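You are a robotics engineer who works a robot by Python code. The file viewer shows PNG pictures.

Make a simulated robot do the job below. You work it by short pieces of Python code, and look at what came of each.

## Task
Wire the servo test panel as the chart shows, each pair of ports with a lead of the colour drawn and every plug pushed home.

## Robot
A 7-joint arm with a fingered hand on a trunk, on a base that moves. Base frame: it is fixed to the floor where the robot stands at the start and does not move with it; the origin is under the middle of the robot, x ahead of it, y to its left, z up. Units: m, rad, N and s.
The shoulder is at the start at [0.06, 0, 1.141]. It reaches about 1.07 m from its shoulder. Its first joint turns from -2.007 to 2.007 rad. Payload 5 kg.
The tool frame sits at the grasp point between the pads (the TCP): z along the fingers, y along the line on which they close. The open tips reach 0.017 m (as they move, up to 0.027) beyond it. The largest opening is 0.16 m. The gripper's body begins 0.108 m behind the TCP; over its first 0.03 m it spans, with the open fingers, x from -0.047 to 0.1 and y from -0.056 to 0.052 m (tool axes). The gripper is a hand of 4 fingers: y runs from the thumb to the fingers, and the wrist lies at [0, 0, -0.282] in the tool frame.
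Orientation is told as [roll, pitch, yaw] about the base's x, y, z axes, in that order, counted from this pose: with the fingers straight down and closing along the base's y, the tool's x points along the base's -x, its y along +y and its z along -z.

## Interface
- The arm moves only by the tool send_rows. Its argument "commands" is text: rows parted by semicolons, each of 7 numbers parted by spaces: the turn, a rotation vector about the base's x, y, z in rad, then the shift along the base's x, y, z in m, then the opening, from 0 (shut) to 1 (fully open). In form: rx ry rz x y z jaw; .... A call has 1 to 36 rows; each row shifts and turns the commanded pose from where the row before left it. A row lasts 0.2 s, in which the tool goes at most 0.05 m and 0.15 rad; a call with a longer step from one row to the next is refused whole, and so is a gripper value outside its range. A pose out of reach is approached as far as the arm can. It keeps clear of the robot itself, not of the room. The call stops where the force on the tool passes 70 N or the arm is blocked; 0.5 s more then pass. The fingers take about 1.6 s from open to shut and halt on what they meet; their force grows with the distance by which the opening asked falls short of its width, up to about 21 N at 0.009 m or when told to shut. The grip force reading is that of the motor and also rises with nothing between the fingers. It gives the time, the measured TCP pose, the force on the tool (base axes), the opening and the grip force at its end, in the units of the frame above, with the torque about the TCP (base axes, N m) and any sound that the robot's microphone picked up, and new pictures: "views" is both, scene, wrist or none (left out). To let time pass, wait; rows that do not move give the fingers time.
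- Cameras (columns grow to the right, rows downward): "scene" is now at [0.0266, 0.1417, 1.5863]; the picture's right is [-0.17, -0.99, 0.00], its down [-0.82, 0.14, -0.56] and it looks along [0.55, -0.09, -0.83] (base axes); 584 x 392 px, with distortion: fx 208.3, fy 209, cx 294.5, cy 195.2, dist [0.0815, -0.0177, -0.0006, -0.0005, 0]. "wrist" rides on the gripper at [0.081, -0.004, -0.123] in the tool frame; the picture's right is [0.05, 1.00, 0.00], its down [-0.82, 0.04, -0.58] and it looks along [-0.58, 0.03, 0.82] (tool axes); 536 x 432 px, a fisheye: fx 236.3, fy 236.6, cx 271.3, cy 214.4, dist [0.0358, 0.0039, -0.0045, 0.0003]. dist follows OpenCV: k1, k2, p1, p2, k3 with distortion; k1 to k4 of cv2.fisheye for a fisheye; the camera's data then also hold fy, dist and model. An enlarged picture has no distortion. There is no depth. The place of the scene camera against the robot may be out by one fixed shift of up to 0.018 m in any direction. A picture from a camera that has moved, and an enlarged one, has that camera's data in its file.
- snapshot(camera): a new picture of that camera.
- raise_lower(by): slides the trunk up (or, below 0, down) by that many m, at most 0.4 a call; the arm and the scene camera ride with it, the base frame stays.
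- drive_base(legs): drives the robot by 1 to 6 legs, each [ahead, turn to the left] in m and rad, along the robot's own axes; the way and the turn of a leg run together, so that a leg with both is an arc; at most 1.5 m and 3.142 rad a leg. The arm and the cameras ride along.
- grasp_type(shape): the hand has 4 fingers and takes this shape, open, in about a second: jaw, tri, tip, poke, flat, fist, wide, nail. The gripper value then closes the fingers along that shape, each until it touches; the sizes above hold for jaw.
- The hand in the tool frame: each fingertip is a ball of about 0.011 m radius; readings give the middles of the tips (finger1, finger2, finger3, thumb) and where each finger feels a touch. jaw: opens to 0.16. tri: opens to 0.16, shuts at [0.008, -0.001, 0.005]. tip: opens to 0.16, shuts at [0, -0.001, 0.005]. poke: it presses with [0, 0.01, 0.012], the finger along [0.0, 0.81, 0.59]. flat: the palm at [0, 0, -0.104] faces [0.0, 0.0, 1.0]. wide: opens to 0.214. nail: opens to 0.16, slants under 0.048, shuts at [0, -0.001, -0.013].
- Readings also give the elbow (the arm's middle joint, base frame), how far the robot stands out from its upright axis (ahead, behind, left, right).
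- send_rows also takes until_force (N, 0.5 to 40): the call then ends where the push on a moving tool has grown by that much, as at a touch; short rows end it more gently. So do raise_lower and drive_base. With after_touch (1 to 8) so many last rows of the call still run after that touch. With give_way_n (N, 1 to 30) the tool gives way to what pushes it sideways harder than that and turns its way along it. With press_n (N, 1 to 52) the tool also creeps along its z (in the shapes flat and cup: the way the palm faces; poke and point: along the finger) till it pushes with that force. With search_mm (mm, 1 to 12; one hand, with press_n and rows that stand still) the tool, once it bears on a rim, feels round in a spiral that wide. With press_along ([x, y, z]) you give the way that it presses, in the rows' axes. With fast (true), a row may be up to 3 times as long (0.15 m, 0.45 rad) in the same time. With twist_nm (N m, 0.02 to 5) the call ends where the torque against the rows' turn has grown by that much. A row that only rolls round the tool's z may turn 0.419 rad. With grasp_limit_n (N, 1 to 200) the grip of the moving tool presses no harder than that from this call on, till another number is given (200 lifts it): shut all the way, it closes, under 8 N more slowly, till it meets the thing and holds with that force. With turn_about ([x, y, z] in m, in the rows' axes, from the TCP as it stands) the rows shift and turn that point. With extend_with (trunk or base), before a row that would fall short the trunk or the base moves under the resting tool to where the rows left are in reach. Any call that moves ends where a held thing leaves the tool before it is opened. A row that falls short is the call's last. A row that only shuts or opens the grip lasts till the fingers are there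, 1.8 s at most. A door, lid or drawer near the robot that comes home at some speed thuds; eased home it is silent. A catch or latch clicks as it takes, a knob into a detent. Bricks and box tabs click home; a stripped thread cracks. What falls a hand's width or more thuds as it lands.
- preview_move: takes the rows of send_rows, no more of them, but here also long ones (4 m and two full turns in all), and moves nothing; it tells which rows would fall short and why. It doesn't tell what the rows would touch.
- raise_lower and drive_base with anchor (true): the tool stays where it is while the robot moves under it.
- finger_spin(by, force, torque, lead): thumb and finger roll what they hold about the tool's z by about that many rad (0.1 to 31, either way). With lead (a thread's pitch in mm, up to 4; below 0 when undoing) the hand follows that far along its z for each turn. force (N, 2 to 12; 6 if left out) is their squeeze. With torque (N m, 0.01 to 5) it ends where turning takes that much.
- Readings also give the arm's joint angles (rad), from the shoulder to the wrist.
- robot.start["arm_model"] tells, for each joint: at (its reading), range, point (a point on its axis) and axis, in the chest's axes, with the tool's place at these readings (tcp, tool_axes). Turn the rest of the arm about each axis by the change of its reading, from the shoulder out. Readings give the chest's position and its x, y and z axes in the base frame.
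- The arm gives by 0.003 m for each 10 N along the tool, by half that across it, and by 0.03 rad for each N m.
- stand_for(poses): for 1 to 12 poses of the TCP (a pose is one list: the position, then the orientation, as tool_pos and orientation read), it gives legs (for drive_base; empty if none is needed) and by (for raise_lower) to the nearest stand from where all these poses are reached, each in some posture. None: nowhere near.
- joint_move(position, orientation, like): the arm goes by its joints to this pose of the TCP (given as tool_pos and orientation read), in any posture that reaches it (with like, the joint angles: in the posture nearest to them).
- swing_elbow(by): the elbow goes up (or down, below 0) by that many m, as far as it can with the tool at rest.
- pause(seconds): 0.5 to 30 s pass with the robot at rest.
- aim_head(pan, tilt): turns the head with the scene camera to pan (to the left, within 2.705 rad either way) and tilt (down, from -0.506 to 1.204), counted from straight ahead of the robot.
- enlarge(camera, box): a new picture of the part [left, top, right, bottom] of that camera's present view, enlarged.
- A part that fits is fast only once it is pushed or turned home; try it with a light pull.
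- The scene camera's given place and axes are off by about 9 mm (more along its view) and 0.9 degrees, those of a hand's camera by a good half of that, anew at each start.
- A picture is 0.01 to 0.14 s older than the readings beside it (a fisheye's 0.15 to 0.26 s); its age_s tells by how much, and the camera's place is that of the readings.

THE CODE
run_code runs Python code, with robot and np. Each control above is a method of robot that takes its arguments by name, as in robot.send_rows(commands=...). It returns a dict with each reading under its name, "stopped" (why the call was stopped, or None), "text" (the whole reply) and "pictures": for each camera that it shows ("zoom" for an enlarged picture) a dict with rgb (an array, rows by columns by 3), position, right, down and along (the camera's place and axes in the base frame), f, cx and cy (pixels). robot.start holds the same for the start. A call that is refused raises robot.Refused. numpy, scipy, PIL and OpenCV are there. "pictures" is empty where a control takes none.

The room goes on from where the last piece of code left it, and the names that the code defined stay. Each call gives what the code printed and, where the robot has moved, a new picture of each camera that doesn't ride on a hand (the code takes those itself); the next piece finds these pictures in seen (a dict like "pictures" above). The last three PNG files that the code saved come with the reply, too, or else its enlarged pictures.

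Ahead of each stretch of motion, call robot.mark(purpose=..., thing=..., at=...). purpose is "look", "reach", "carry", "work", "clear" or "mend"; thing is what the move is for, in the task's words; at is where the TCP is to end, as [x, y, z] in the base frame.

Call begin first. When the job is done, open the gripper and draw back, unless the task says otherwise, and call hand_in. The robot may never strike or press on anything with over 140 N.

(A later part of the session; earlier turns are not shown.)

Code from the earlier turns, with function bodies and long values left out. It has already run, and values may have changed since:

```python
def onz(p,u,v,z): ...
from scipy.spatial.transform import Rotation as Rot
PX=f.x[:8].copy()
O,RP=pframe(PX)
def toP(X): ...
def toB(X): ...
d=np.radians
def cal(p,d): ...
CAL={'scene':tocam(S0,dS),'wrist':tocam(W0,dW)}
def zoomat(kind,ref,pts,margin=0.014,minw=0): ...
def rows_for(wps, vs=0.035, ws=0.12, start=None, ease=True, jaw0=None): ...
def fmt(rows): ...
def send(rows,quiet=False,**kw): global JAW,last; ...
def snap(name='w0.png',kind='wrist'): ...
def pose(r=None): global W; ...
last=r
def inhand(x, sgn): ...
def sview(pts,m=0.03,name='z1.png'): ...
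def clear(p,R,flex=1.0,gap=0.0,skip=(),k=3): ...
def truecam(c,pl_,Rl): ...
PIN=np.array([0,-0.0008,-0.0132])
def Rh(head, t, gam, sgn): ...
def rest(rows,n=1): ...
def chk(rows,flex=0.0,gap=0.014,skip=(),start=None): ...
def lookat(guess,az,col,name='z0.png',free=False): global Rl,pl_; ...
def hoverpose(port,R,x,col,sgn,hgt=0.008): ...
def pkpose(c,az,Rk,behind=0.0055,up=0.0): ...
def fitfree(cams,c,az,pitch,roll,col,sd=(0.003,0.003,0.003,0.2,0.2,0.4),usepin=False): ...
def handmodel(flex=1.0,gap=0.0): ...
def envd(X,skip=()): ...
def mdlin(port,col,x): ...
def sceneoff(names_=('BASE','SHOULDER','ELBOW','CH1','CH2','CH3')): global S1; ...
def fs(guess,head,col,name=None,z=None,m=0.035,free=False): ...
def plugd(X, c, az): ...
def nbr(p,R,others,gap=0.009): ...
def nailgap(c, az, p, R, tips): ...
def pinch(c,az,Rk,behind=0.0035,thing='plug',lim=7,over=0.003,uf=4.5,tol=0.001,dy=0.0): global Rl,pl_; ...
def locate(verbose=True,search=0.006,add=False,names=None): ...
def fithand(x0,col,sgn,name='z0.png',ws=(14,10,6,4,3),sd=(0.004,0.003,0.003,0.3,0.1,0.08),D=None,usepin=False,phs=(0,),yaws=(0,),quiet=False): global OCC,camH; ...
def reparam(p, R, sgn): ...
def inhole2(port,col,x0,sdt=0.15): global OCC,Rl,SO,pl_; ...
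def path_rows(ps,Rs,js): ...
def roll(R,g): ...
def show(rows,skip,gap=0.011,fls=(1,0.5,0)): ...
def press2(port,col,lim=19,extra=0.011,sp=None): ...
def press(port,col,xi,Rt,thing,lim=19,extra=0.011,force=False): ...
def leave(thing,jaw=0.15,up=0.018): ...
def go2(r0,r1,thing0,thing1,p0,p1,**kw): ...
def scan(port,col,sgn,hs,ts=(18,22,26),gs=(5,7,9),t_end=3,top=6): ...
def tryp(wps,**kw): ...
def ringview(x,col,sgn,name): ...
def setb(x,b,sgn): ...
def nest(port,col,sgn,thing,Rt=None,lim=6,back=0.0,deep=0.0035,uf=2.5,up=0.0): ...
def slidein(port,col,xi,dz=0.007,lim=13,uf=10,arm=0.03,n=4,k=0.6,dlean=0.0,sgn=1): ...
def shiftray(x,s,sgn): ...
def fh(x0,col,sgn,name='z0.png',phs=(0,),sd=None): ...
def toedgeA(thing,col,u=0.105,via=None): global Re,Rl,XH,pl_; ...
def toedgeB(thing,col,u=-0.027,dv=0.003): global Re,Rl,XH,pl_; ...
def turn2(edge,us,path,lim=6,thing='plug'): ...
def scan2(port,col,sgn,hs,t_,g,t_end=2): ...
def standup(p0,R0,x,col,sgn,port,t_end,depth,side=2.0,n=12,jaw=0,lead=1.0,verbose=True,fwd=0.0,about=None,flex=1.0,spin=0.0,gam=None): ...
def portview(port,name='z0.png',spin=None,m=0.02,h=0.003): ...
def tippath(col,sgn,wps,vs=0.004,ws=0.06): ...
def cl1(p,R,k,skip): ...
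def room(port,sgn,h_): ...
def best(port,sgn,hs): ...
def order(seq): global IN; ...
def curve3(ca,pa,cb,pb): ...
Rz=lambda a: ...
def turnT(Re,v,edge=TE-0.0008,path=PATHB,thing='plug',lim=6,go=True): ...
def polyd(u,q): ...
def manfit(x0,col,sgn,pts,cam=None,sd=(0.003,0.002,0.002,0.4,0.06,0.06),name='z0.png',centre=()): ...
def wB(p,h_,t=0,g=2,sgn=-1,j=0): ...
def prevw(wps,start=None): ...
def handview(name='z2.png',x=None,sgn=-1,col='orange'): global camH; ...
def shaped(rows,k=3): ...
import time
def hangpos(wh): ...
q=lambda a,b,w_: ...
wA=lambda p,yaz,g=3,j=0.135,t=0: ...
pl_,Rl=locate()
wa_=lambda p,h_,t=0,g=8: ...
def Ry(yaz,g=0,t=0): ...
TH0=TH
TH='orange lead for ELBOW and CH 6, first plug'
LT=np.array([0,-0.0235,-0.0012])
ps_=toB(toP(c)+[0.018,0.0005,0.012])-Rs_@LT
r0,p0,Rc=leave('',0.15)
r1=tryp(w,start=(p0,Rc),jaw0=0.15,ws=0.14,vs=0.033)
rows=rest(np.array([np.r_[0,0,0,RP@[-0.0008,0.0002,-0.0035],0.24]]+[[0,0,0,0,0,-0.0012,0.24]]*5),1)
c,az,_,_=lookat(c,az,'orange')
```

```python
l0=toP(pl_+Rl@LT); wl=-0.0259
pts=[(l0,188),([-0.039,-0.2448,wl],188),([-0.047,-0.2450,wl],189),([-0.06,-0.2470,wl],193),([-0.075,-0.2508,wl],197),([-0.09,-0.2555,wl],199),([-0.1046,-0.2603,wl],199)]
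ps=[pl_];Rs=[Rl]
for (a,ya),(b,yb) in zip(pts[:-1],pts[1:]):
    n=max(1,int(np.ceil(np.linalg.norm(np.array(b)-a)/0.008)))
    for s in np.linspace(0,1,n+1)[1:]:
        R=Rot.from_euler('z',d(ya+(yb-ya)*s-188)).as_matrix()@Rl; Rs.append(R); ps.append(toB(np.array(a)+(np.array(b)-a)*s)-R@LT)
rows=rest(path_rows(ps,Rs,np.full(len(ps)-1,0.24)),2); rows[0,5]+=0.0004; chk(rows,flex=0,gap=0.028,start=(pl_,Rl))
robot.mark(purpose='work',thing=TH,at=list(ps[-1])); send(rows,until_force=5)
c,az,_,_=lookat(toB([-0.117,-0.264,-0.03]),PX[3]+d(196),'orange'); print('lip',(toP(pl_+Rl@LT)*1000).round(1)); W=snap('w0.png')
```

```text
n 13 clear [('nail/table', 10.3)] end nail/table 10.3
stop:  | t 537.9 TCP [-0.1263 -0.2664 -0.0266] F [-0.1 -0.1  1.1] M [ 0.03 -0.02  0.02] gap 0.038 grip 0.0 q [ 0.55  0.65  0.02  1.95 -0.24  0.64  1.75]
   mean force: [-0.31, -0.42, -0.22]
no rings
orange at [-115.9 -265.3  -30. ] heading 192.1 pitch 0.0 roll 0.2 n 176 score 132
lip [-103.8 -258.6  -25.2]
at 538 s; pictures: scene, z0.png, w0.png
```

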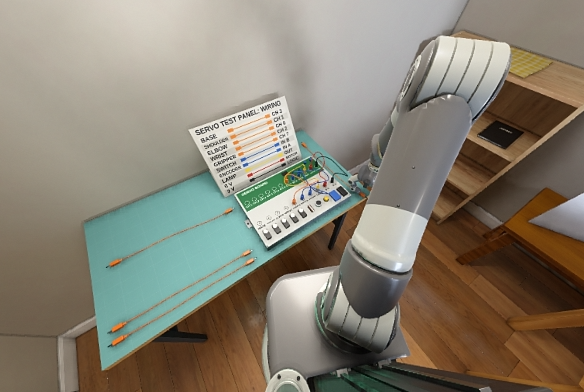

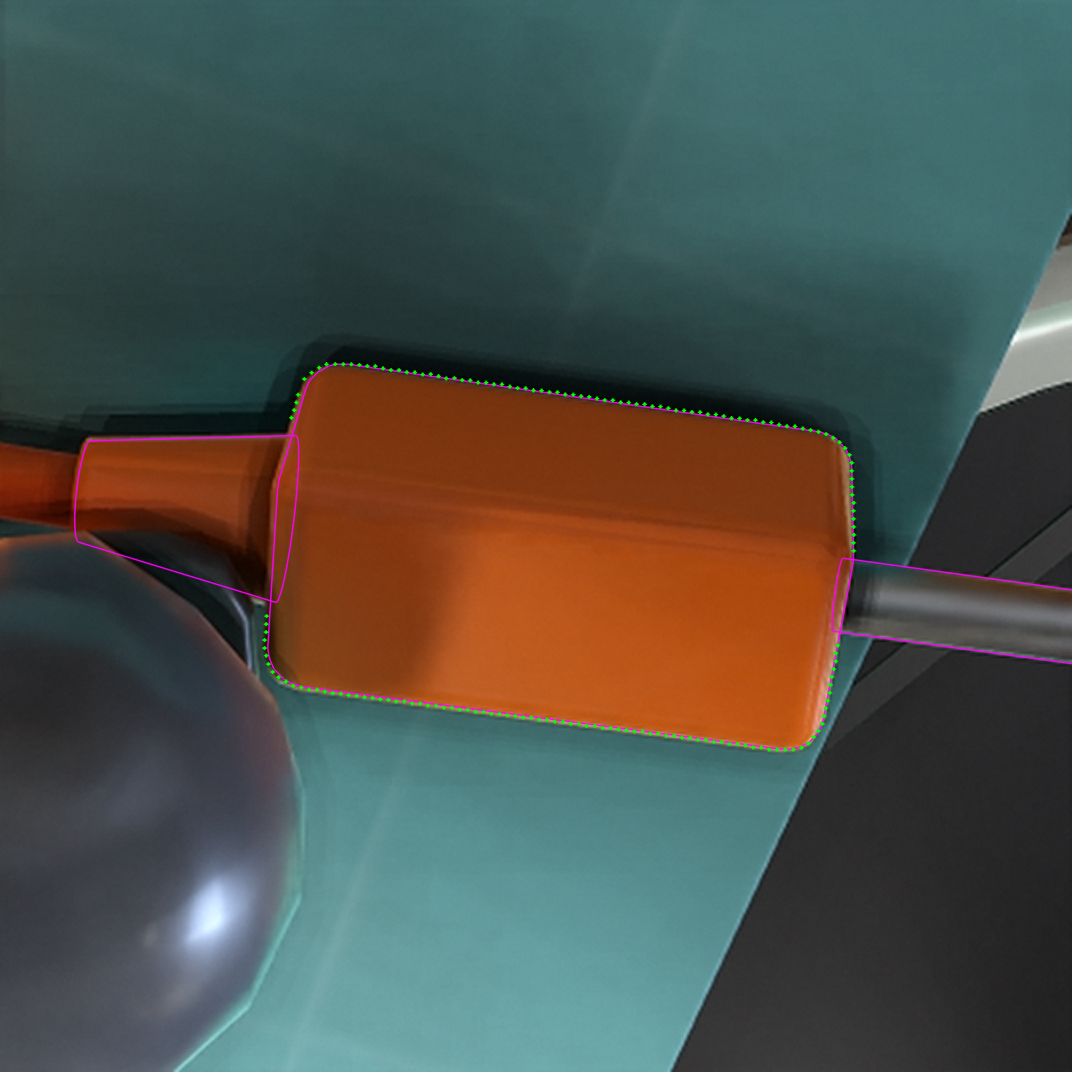

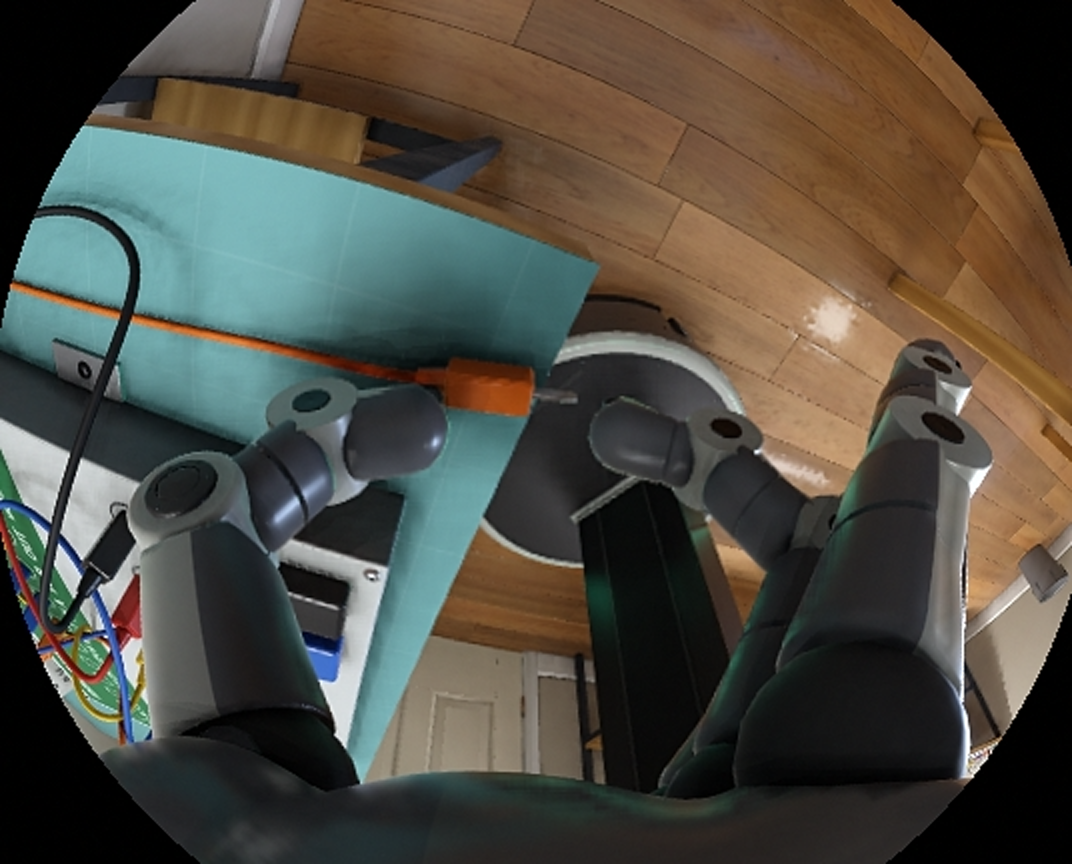

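```python
pc,Rc=pose(); pp=toP(pc+Rc@PIN); print(pp)
Rk=Rh(196,0,2,-1); pk=pkpose(c,az,Rk,0.004,0.016); print([(a,float(b)) for a,b in clear(pkpose(c,az,Rk,0.004),Rk,0,0.011,k=6) if 'table' not in a])
w=[(pc+RP@[0.001,0,0.005],Rc,0.24),wA(pp+[-0.001,-0.004,0.017],208,2,j=0.2),wA([-0.127,-0.280,0.012],245,2,j=0.14),wA([-0.118,-0.270,0.002],278,2,j=0.135),(pk,Rk,0.135)]
rows=tryp(w,vs=0.012,ws=0.135); chk(rows,flex=0,gap=0.014); chk(rows[:6],flex=0,gap=0.028)
```

```text
[-0.12501502 -0.2657666  -0.01260893]
[('thumb/panel', 10.4), ('thumb/parts', 22.1), ('nail/panel', 31.3)]
16 every row is in reach

n 16 clear [('thumb/panel', 10.3), ('thumb/panel', 10.6), ('thumb/panel', 14.0)] end thumb/panel 10.3
n 6 clear [('thumb/panel', 14.5), ('nail/table', 14.7), ('thumb/panel', 15.2)] end thumb/panel 14.5
at 538 s; pictures: scene
```

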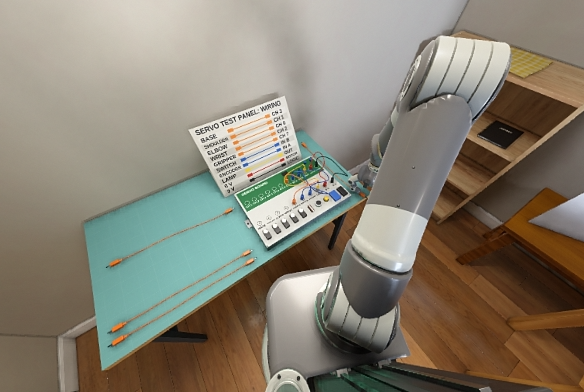

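```python
robot.mark(purpose='reach',thing=TH,at=list(pk)); send(rows,grasp_limit_n=200)
c,az,_,_=lookat(c,az,'orange'); print(nailgap(c,az,pkpose(c,az,Rk,0.004),Rk,last['fingertips']))
```

```text
stop:  | t 541.3 TCP [-0.1117 -0.2674 -0.0224] F [-0.1 -0.3 -0.4] M [0.02 0.   0.  ] gap 0.0227 grip 0.0 q [ 0.82  0.67  0.36  1.96 -0.63  0.64  0.57]
   mean force: [0.21, 0.11, 0.28]
no rings
orange at [-116.7 -266.5  -30. ] heading 191.7 pitch 0.0 roll 0.0 n 134 score 128
[7.  6.7]
at 541 s; pictures: scene, z0.png
```

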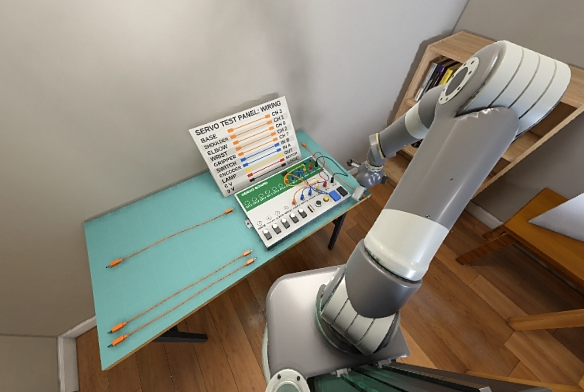

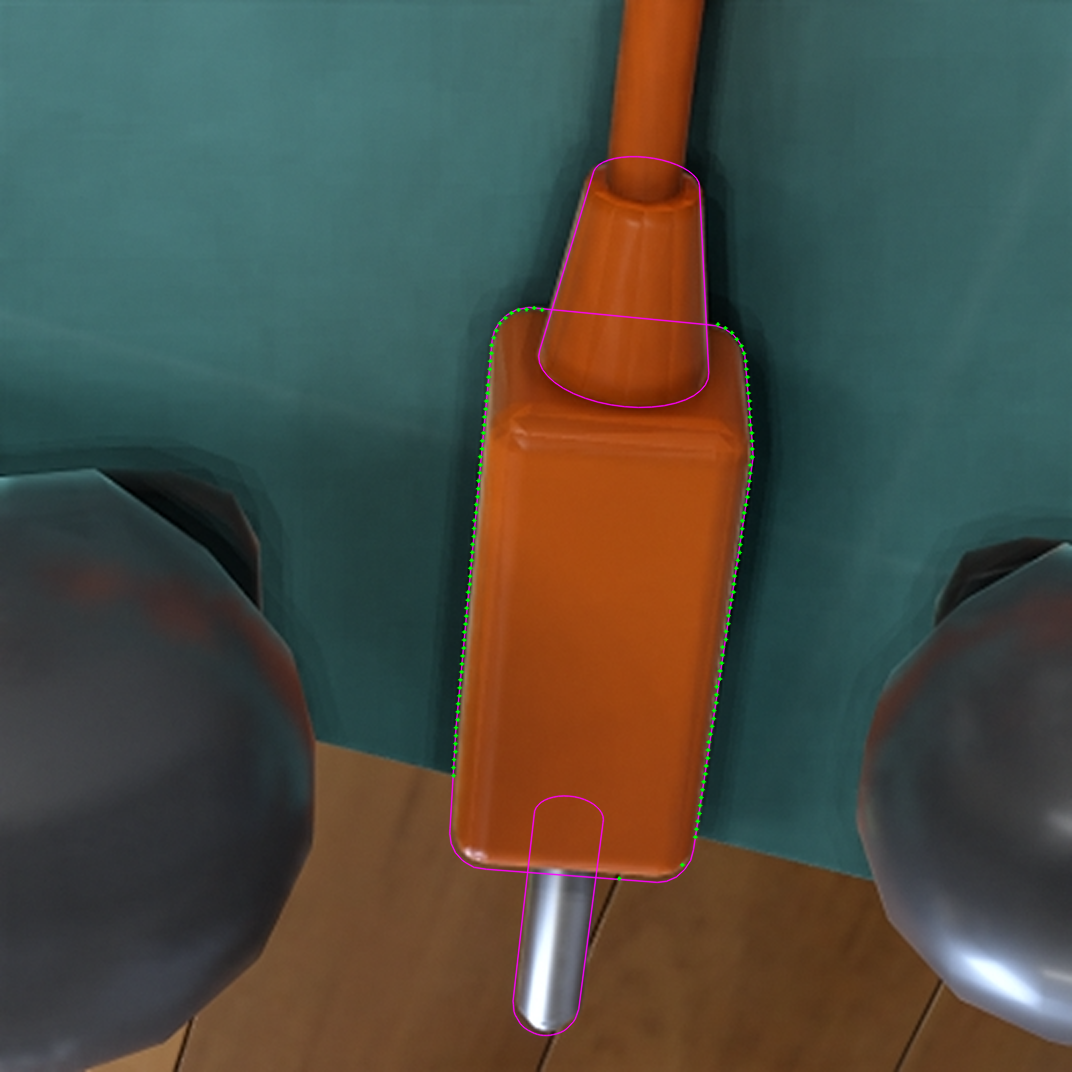

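```python
cam=truecam(cal(zoomat('wrist',W,[c],0.03),CAL['wrist']),pl_,Rl); zt=toB([0,0,-0.036])[2]
for q in ((330,745),(430,769),(730,843),(860,877)): print((toP(onz(cam,q[0]/2,q[1]/2,zt))*1000).round(1))
Rk=Rh(194,0,2,-1); ok=pinch(c,az,Rk,0.004,TH)
if ok:
    XH=fithand([0.004,0,0.0045,0,d(-2),0],'orange',-1,name='z0.png'); pl_,Rl=locate(); print(toP(pl_+Rl@PIN)); p_,R_=inhand(XH,-1); print('plug',toP(pl_+Rl@p_)*1000,np.degrees(np.arctan2(*(RP.T@Rl@R_[:,0])[[1,0]])))
```

```text
[-134.1 -258.8  -36. ]
[-134.  -264.2  -36. ]
[-134.  -280.7  -36. ]
[-134.1 -288.2  -36. ]
stop:  | t 543.2 TCP [-0.1131 -0.2666 -0.0374] F [-0.4  1.3  3.3] M [0.07 0.01 0.02] gap 0.023 grip 0.2 q [ 0.81  0.7   0.35  1.95 -0.62  0.61  0.6 ]
   touch: [-, -, -, [0.0003, -0.0242, -0.0022]]
above the aim by 0.3 mm
stop:  | t 545.1 TCP [-0.1136 -0.2671 -0.0398] F [0.8 2.5 3.9] M [ 0.08  0.05 -0.01] gap 0.0091 grip 7.2 q [ 0.81  0.7   0.34  1.95 -0.62  0.61  0.6 ]
   touch: [-, [0.0005, 0.0038, -0.0127], -, [-0.0001, -0.0131, -0.0093]]
in hand: behind 3.7 side -0.7 off 3.1 mm; pivot 2.7 yaw -2.5 roll -1.6 deg; n=88 score=70
no rings
[-0.11429045 -0.2651562  -0.02660943]
plug [-117.92069059 -265.19738209  -29.91033234] -167.9955448173398
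at 545 s; pictures: scene, z0.png
```

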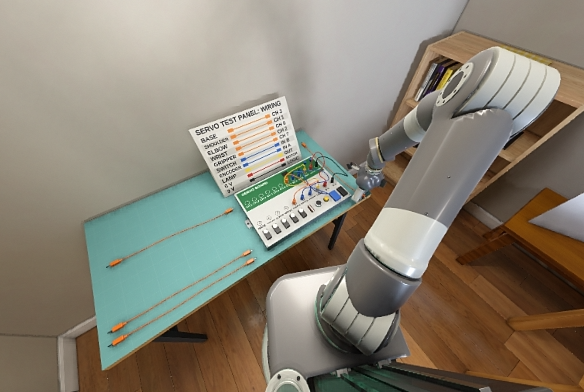

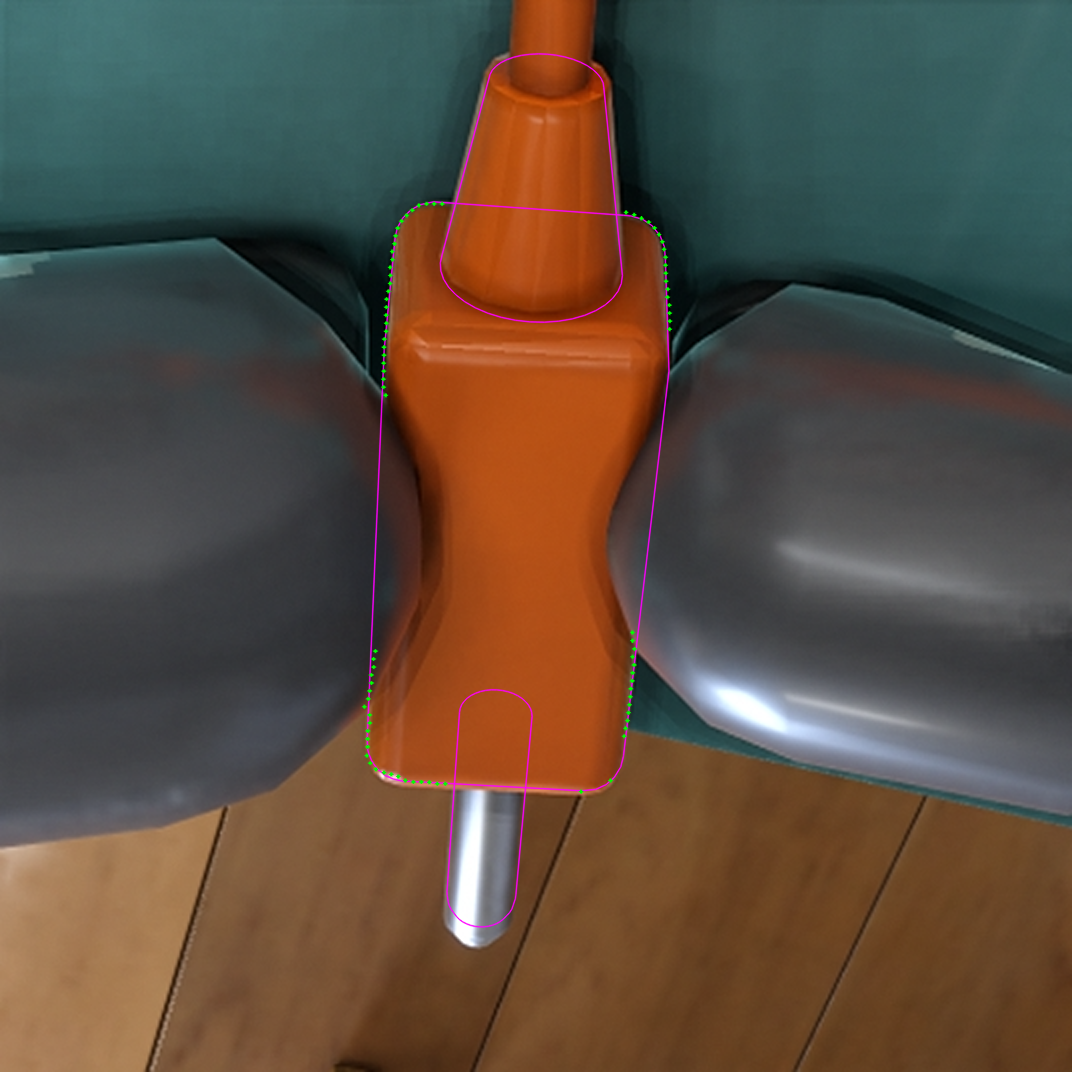

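```python
e=[toP(onz(camH,q[0]/2,q[1]/2,zt)) for q in ((640,733),(760,758),(1060,825))]; print((np.array(e)*1000).round(1)); edge=-np.mean([q[0] for q in e])
PATHT=((0.0105,0.0125),(0.012,0.009),(0.0133,0.0055),(0.0141,0.0015),(0.0144,-0.002),(0.0145,-0.005),(0.0146,-0.0078))
if 0.132<edge<0.137:
    last['contact_force'][2]=1.0; TW=-0.036; turnT(Re:=Rh(182,0,2,-1),-0.270,edge=edge,path=PATHT,thing=TH)
    pl_,Rl=locate(); print(toP(pl_+Rl@PIN)); XH=np.array([0.004,-0.0005,0.002,d(45),d(-2.3),d(-2.4)]); handview('z0.png')
```

```text
[[-134.2 -276.4  -36. ]
 [-134.1 -282.9  -36. ]
 [-134.1 -299.5  -36. ]]
n 12 clear [('nail/table', -0.4), ('nail/table', 1.6), ('finger/table', 3.0)] end thumb/table 3.3
stop:  | t 548.2 TCP [-0.1485 -0.2719 -0.0565] F [-0.4 -0.2 -0.1] M [-0.01 -0.03 -0.02] gap 0.0079 grip 5.8 q [ 0.8   0.71  0.26  1.99 -0.56  0.55  0.75]
   mean force: [-0.47, 0.02, 0.98] | touch: [-, [-0.0013, 0.004, -0.0092], -, [-0.0005, -0.008, -0.0103]]
no rings
[-0.14868632 -0.26987831 -0.04404492]
at 548 s; pictures: scene, z0.png
```

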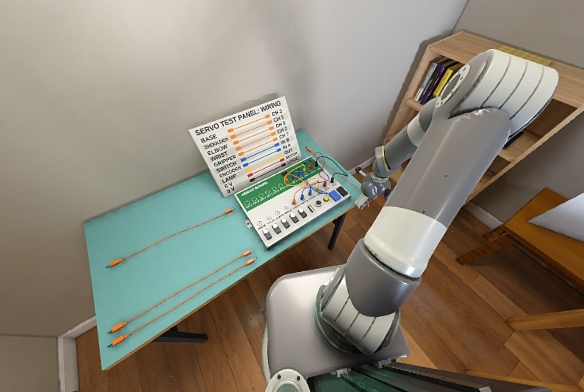

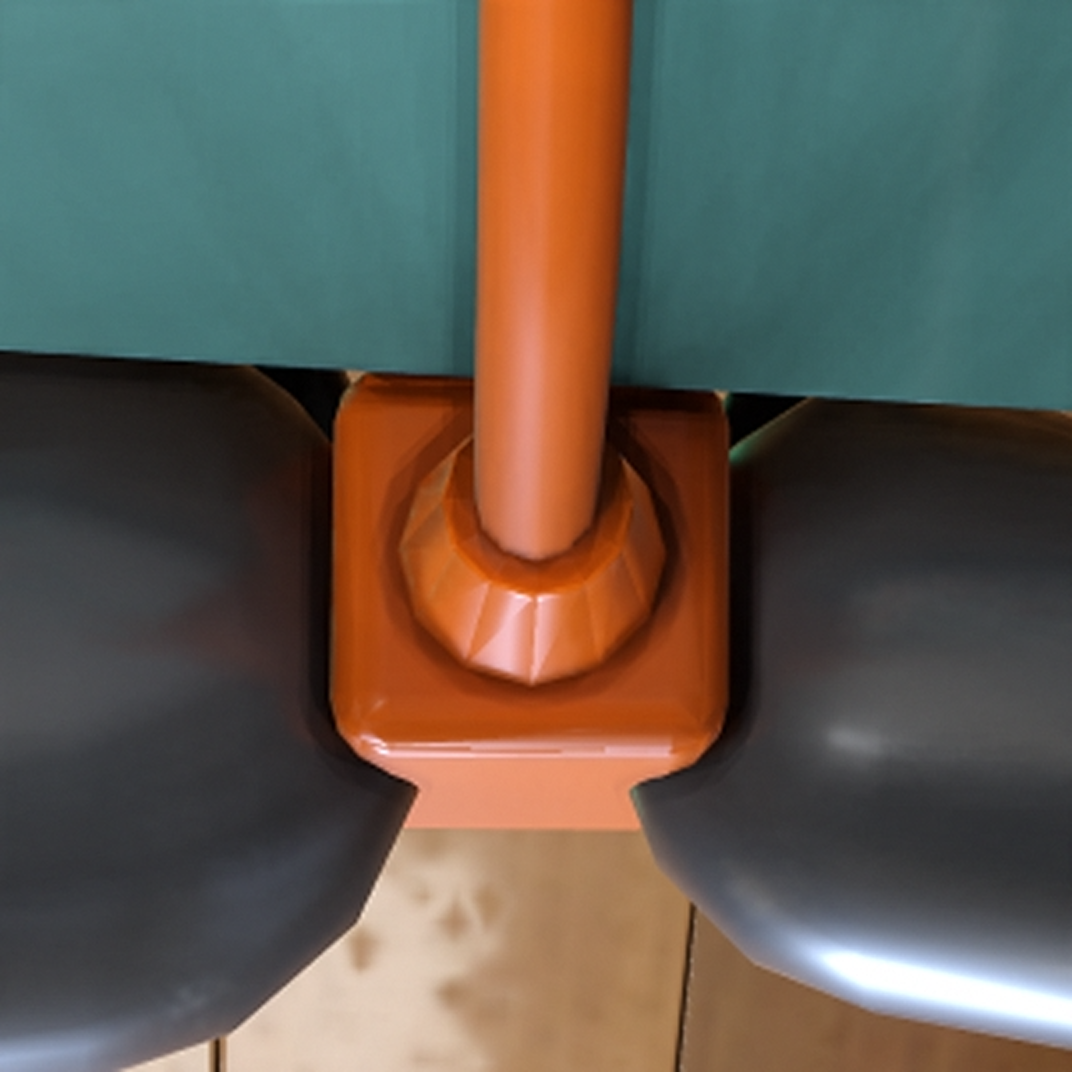

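```python
XH=manfit(XH,'orange',-1,[(0,333,440),(0,331,540),(0,728,440),(0,728,540),(0,430,828),(0,620,830)],centre=[(-0.021,538,505),(-0.013,532,553)],name='z2.png')
S1=robot.snapshot(camera='scene')['pictures']['scene']; cam=sview([toB([0.28,-0.27,-0.03]),toB([-0.08,-0.3,-0.03]),toB([0.1,-0.18,0.05])],0.03,name='z1.png')
```

```text
in hand: behind 2.3 side -1.0 off 0.6 mm; pivot 46.0 yaw -2.5 roll -2.3 deg [ 0.1  0.2 -0.   0.1 -0.1  0.   0.   0.2 -0.2 -0.4 -0.6 -0.2 -0.7  0.
 -0.1  0. ]
at 548 s; pictures: z2.png, z1.png
```

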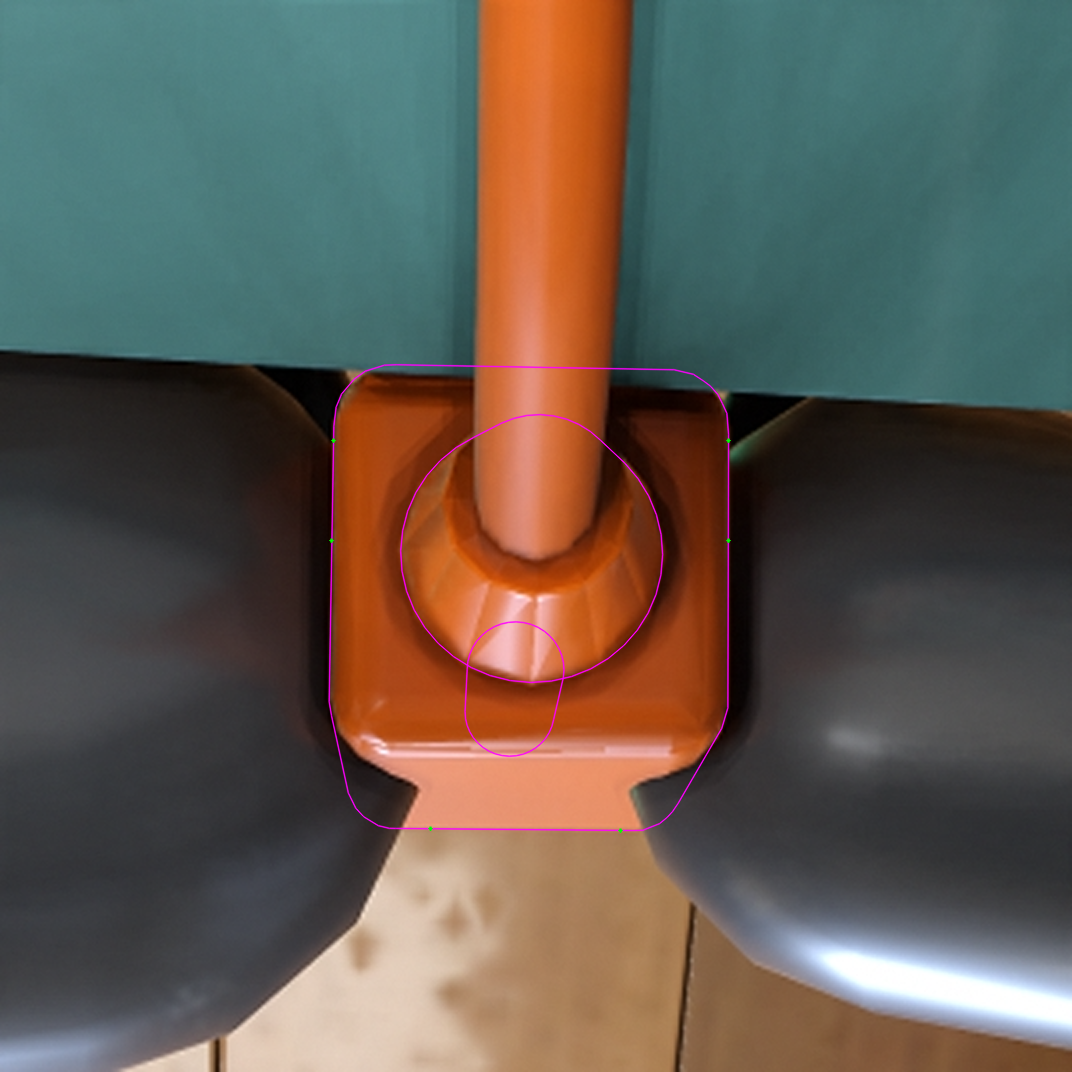

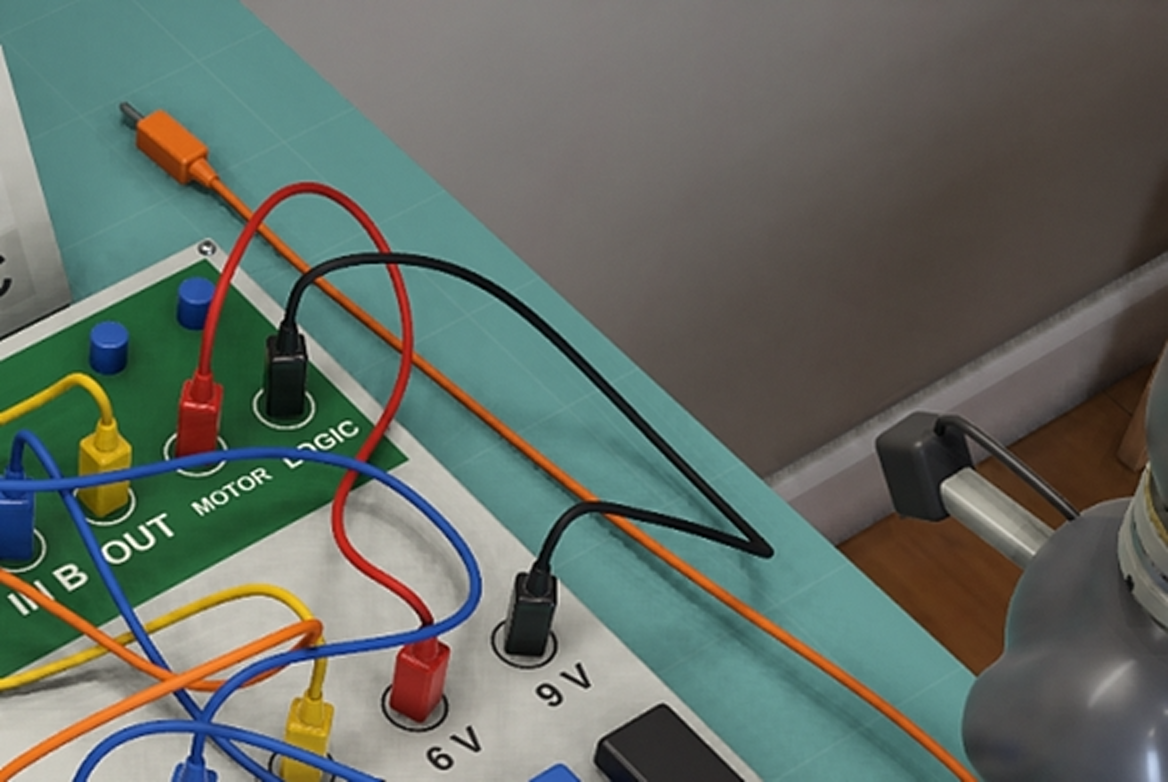

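```python
pc,Rc=pose(); pp=toP(pc+Rc@PIN)
w=[wB(pp+[-0.004,0,0.002],182),wB(pp+[-0.014,0,0.012],182),wB([-0.205,-0.274,0.0],182),wB([-0.285,-0.278,0.07],182),wB([-0.322,-0.28,0.16],182),wB([-0.315,-0.28,0.23],183),wB([-0.292,-0.28,0.287],190),wB([-0.21,-0.28,0.335],210),wB([-0.12,-0.28,0.365],232),wB([-0.09,-0.277,0.405],248),wB([-0.086,-0.265,0.455],262)]
rows=rest(rows_for(w,vs=0.029,ws=0.135),1); print(len(rows)); t=robot.preview_move(commands=fmt(rows))['text']; print(t[:100])
if t.startswith('every'):
    robot.mark(purpose='carry',thing=TH,at=list(hoverpose('CH6',Rh(62,26,10,-1),XH,'orange',-1,0.016))); send(rows,grasp_limit_n=8)
    S1=robot.snapshot(camera='scene')['pictures']['scene']; cam=sview([toB([-0.08,-0.27,0.15]),toB([-0.12,-0.27,-0.03]),toB([0.05,-0.2,0.02])],0.04,name='z1.png'); handview()
```

```text
28
every row is in reach
fingertips at the last pose, as now bent (base frame): [[0.7, -0.409, 1.298], 
stop:  | t 554.3 TCP [-0.0831 -0.2643  0.441 ] F [-0.7  0.1 -0.3] M [-0.03 -0.03 -0.01] gap 0.0045 grip 8.7 q [ 1.04  0.3   0.74  1.25 -0.84  2.01 -1.3 ]
   touch: [-, [-0.0007, 0.0055, -0.0079], -, [-0.0014, -0.0082, -0.0076]]
at 555 s; pictures: scene, z1.png, z2.png
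```

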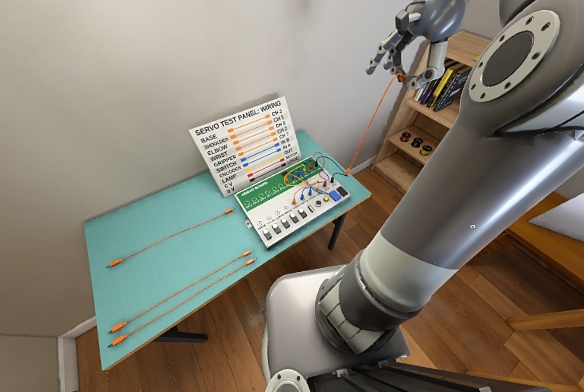

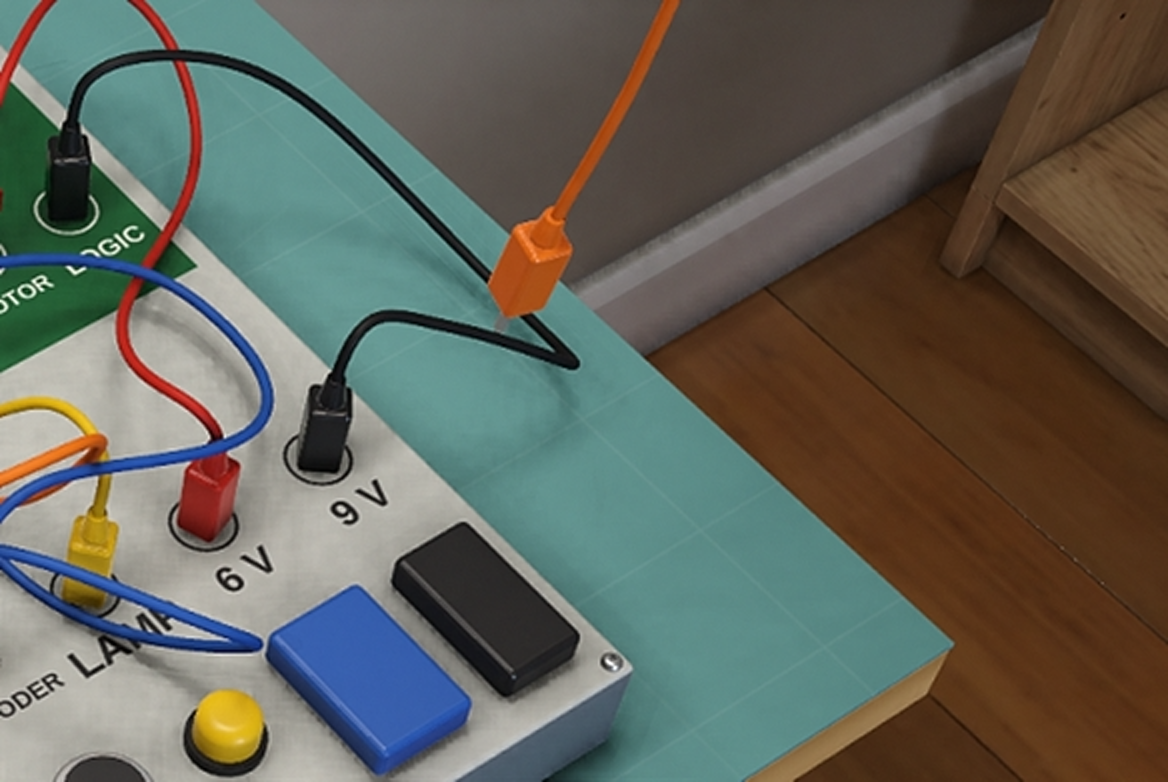

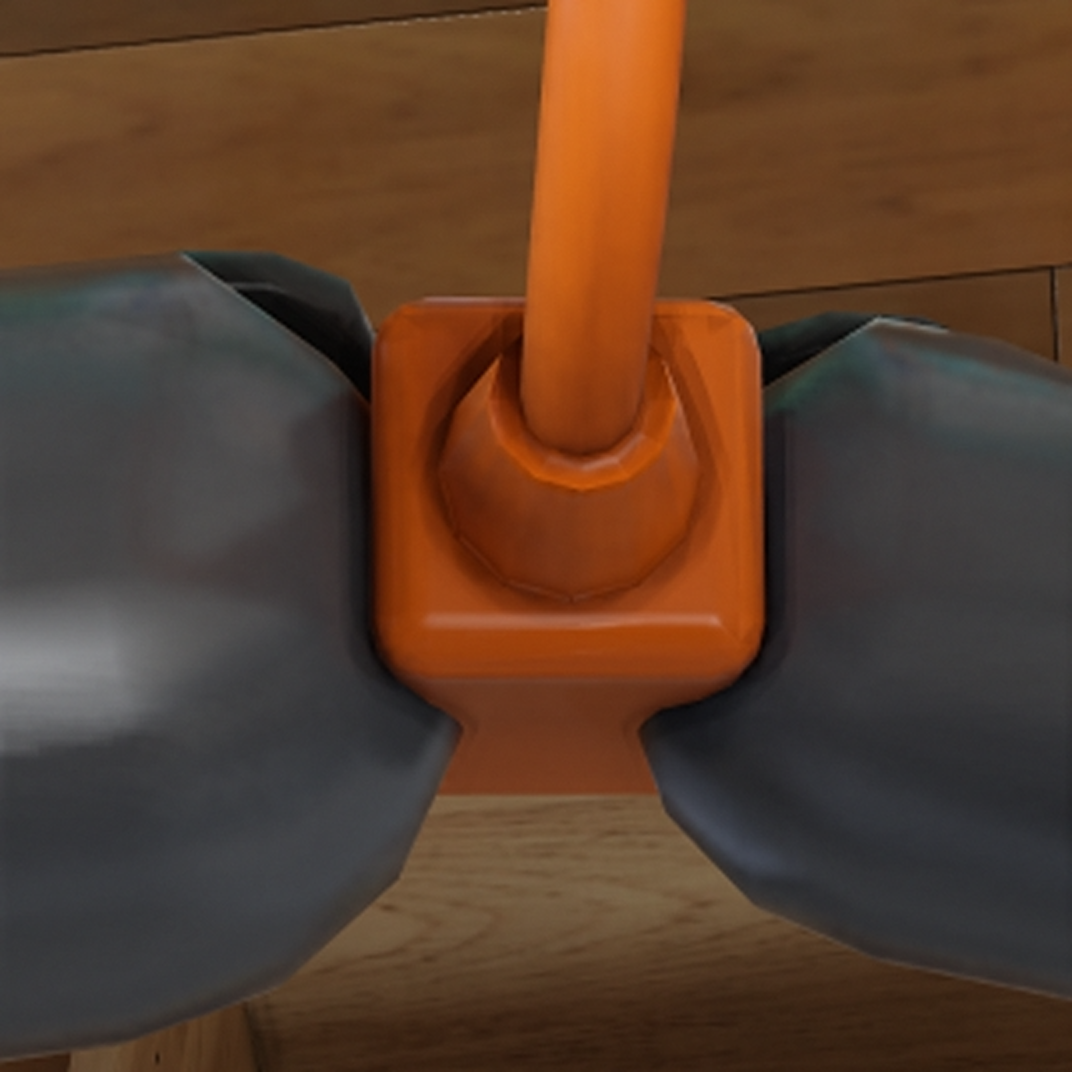

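```python
wb=[wB([-0.093,-0.21,0.47],280),wB([-0.095,-0.04,0.47],335,g=3),wB([-0.03,0.125,0.46],385,g=5),wB([0.076,0.195,0.42],410,g=6)]
rows=rest(shaped(rows_for(wb,vs=0.03,ws=0.14)),3); t=robot.preview_move(commands=fmt(rows))['text']; print(len(rows),t[:100])
if t.startswith('every'):
    send(rows,grasp_limit_n=8)
    for i in range(4): t,X,W_=hangpos(0.06); print((X*1000).round(0)); time.sleep(0.3)
    handview(); W=snap('w0.png')
```

```text
28 every row is in reach
fingertips at the last pose, as now bent (base frame): [[0.543, 0.046, 1.27], 
stop:  | t 563.3 TCP [0.0754 0.1946 0.406 ] F [ 1.   0.1 -1.5] M [-0.01  0.    0.01] gap 0.0031 grip 8.0 q [ 0.25  0.28  0.93  1.4  -0.79  1.99 -2.87]
   mean force: [0.44, -0.14, -0.49] | touch: [-, [-0.0008, 0.0039, -0.0084], -, [-0.0012, -0.0075, -0.0066]]
[64. 94. 60.]
[ 65. 122.  60.]
[ 60. 117.  60.]
[ 62. 139.  60.]
at 566 s; pictures: scene, z2.png, w0.png
```

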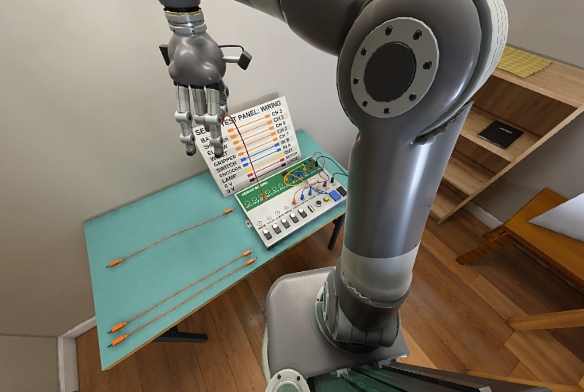

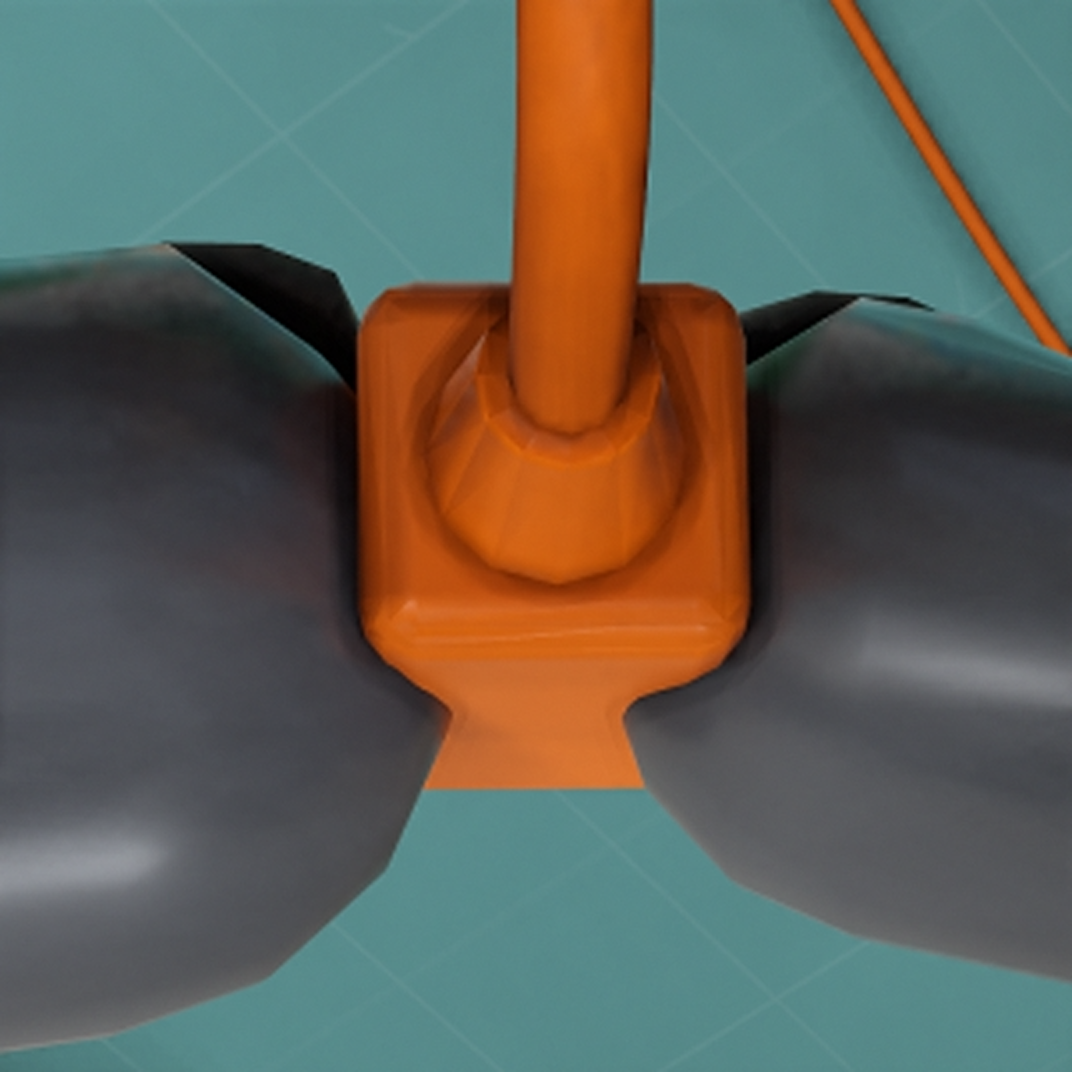

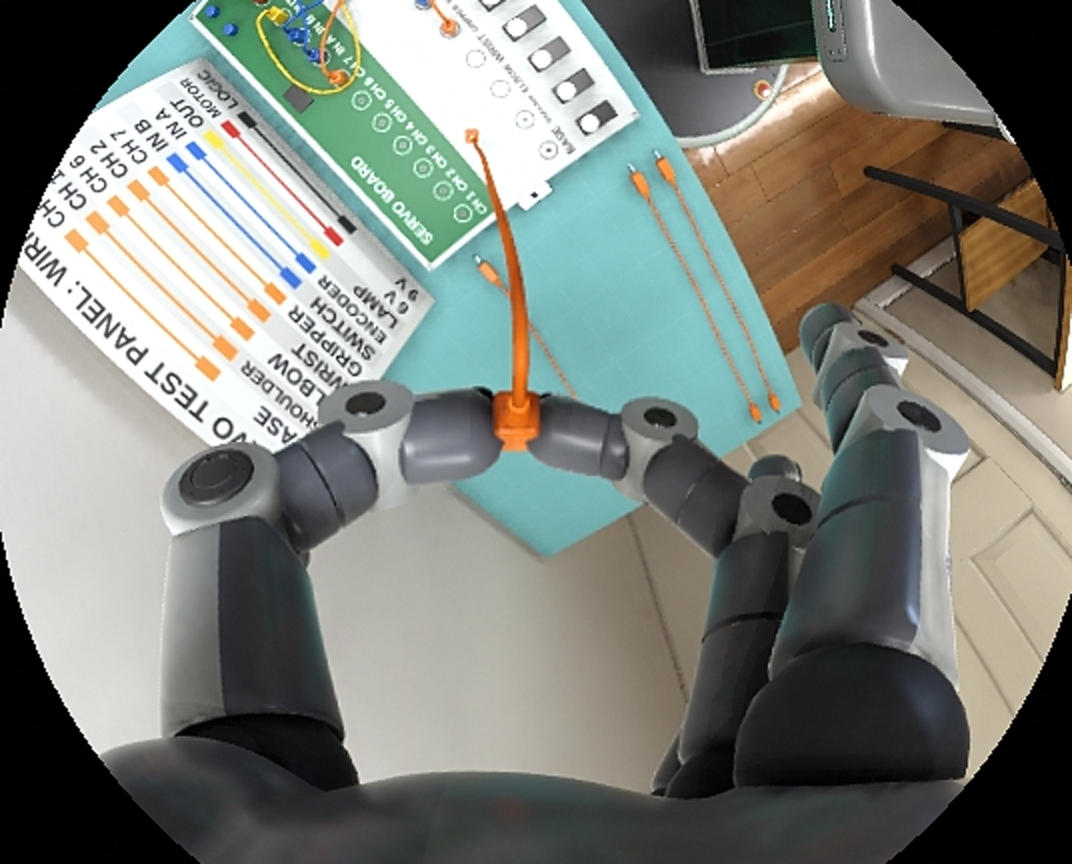

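```python
XH=manfit([0.004,0,0.002,d(41),d(-2),d(-2)],'orange',-1,[(0,358,400),(0,359,500),(0,746,400),(0,748,500),(0,450,789),(0,620,789),(0,430,283),(0,670,284)],centre=[(-0.021,568,377),(-0.013,556.5,457)],name='z2.png')
scan('CH6','orange',-1,(50,55,60,65,70),ts=(26,29),gs=(9,11,13)); scan2('CH6','orange',-1,(52,56,60,64),28,11)
print((hangpos(0.06)[1]*1000).round(0))
```

```text
in hand: behind 4.7 side -0.2 off 2.4 mm; pivot 41.2 yaw -3.0 roll -3.5 deg [ 0.9  0.4  0.6  0.5 -0.8 -0.3 -1.  -0.8 -0.1  2.1 -0.1 -1.4  0.2 -0.1
  0.2  0.  -0.3 -0.4]
(70, 29, 13, [('nail/CH7', 6.9), ('thumb/CH7', 7.0)])
(70, 26, 13, [('thumb/CH7', 5.5), ('nail/CH7', 5.9)])
(65, 29, 13, [('nail/CH7', 4.4), ('thumb/CH7', 5.0)])
(70, 29, 11, [('outer+1/GRIPPER', 4.2), ('nail/CH7', 6.5)])
(65, 29, 11, [('nail/CH7', 4.1), ('outer+1/GRIPPER', 4.5)])
(65, 26, 13, [('nail/CH7', 3.4), ('thumb/CH7', 3.5)])
52 nest [('nail/CH7', -2.0), ('thumb/CH7', -0.7)] in [('outer-1/panel', 2.4), ('outer+1/panel', 4.4)] open [('nail/panel', 8.8)] [('nail/panel', 8.8)] press [('thumb/CH7', 8.5)]
56 nest [('nail/CH7', -0.5), ('thumb/CH7', 0.8)] in [('outer-1/panel', 2.4), ('outer+1/panel', 4.4)] open [('nail/panel', 8.8)] [('nail/panel', 8.8)] press [('outer+1/panel', 8.9)]
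60 nest [('nail/CH7', 1.3), ('thumb/CH7', 2.3)] in [('outer-1/panel', 2.4), ('outer+1/panel', 4.4)] open [('nail/panel', 8.8)] [('outer+1/GRIPPER', 8.5)] press [('outer+1/GRIPPER', 6.0)]
64 nest [('nail/CH7', 3.2), ('thumb/CH7', 3.8)] in [('outer+1/GRIPPER', 0.5), ('outer-1/panel', 2.4)] open [('nail/panel', 8.8)] [('outer+1/GRIPPER', 0.6)] press [('outer+1/GRIPPER', -0.1)]
[ 71. 194.  60.]
at 568 s; pictures: z2.png
```

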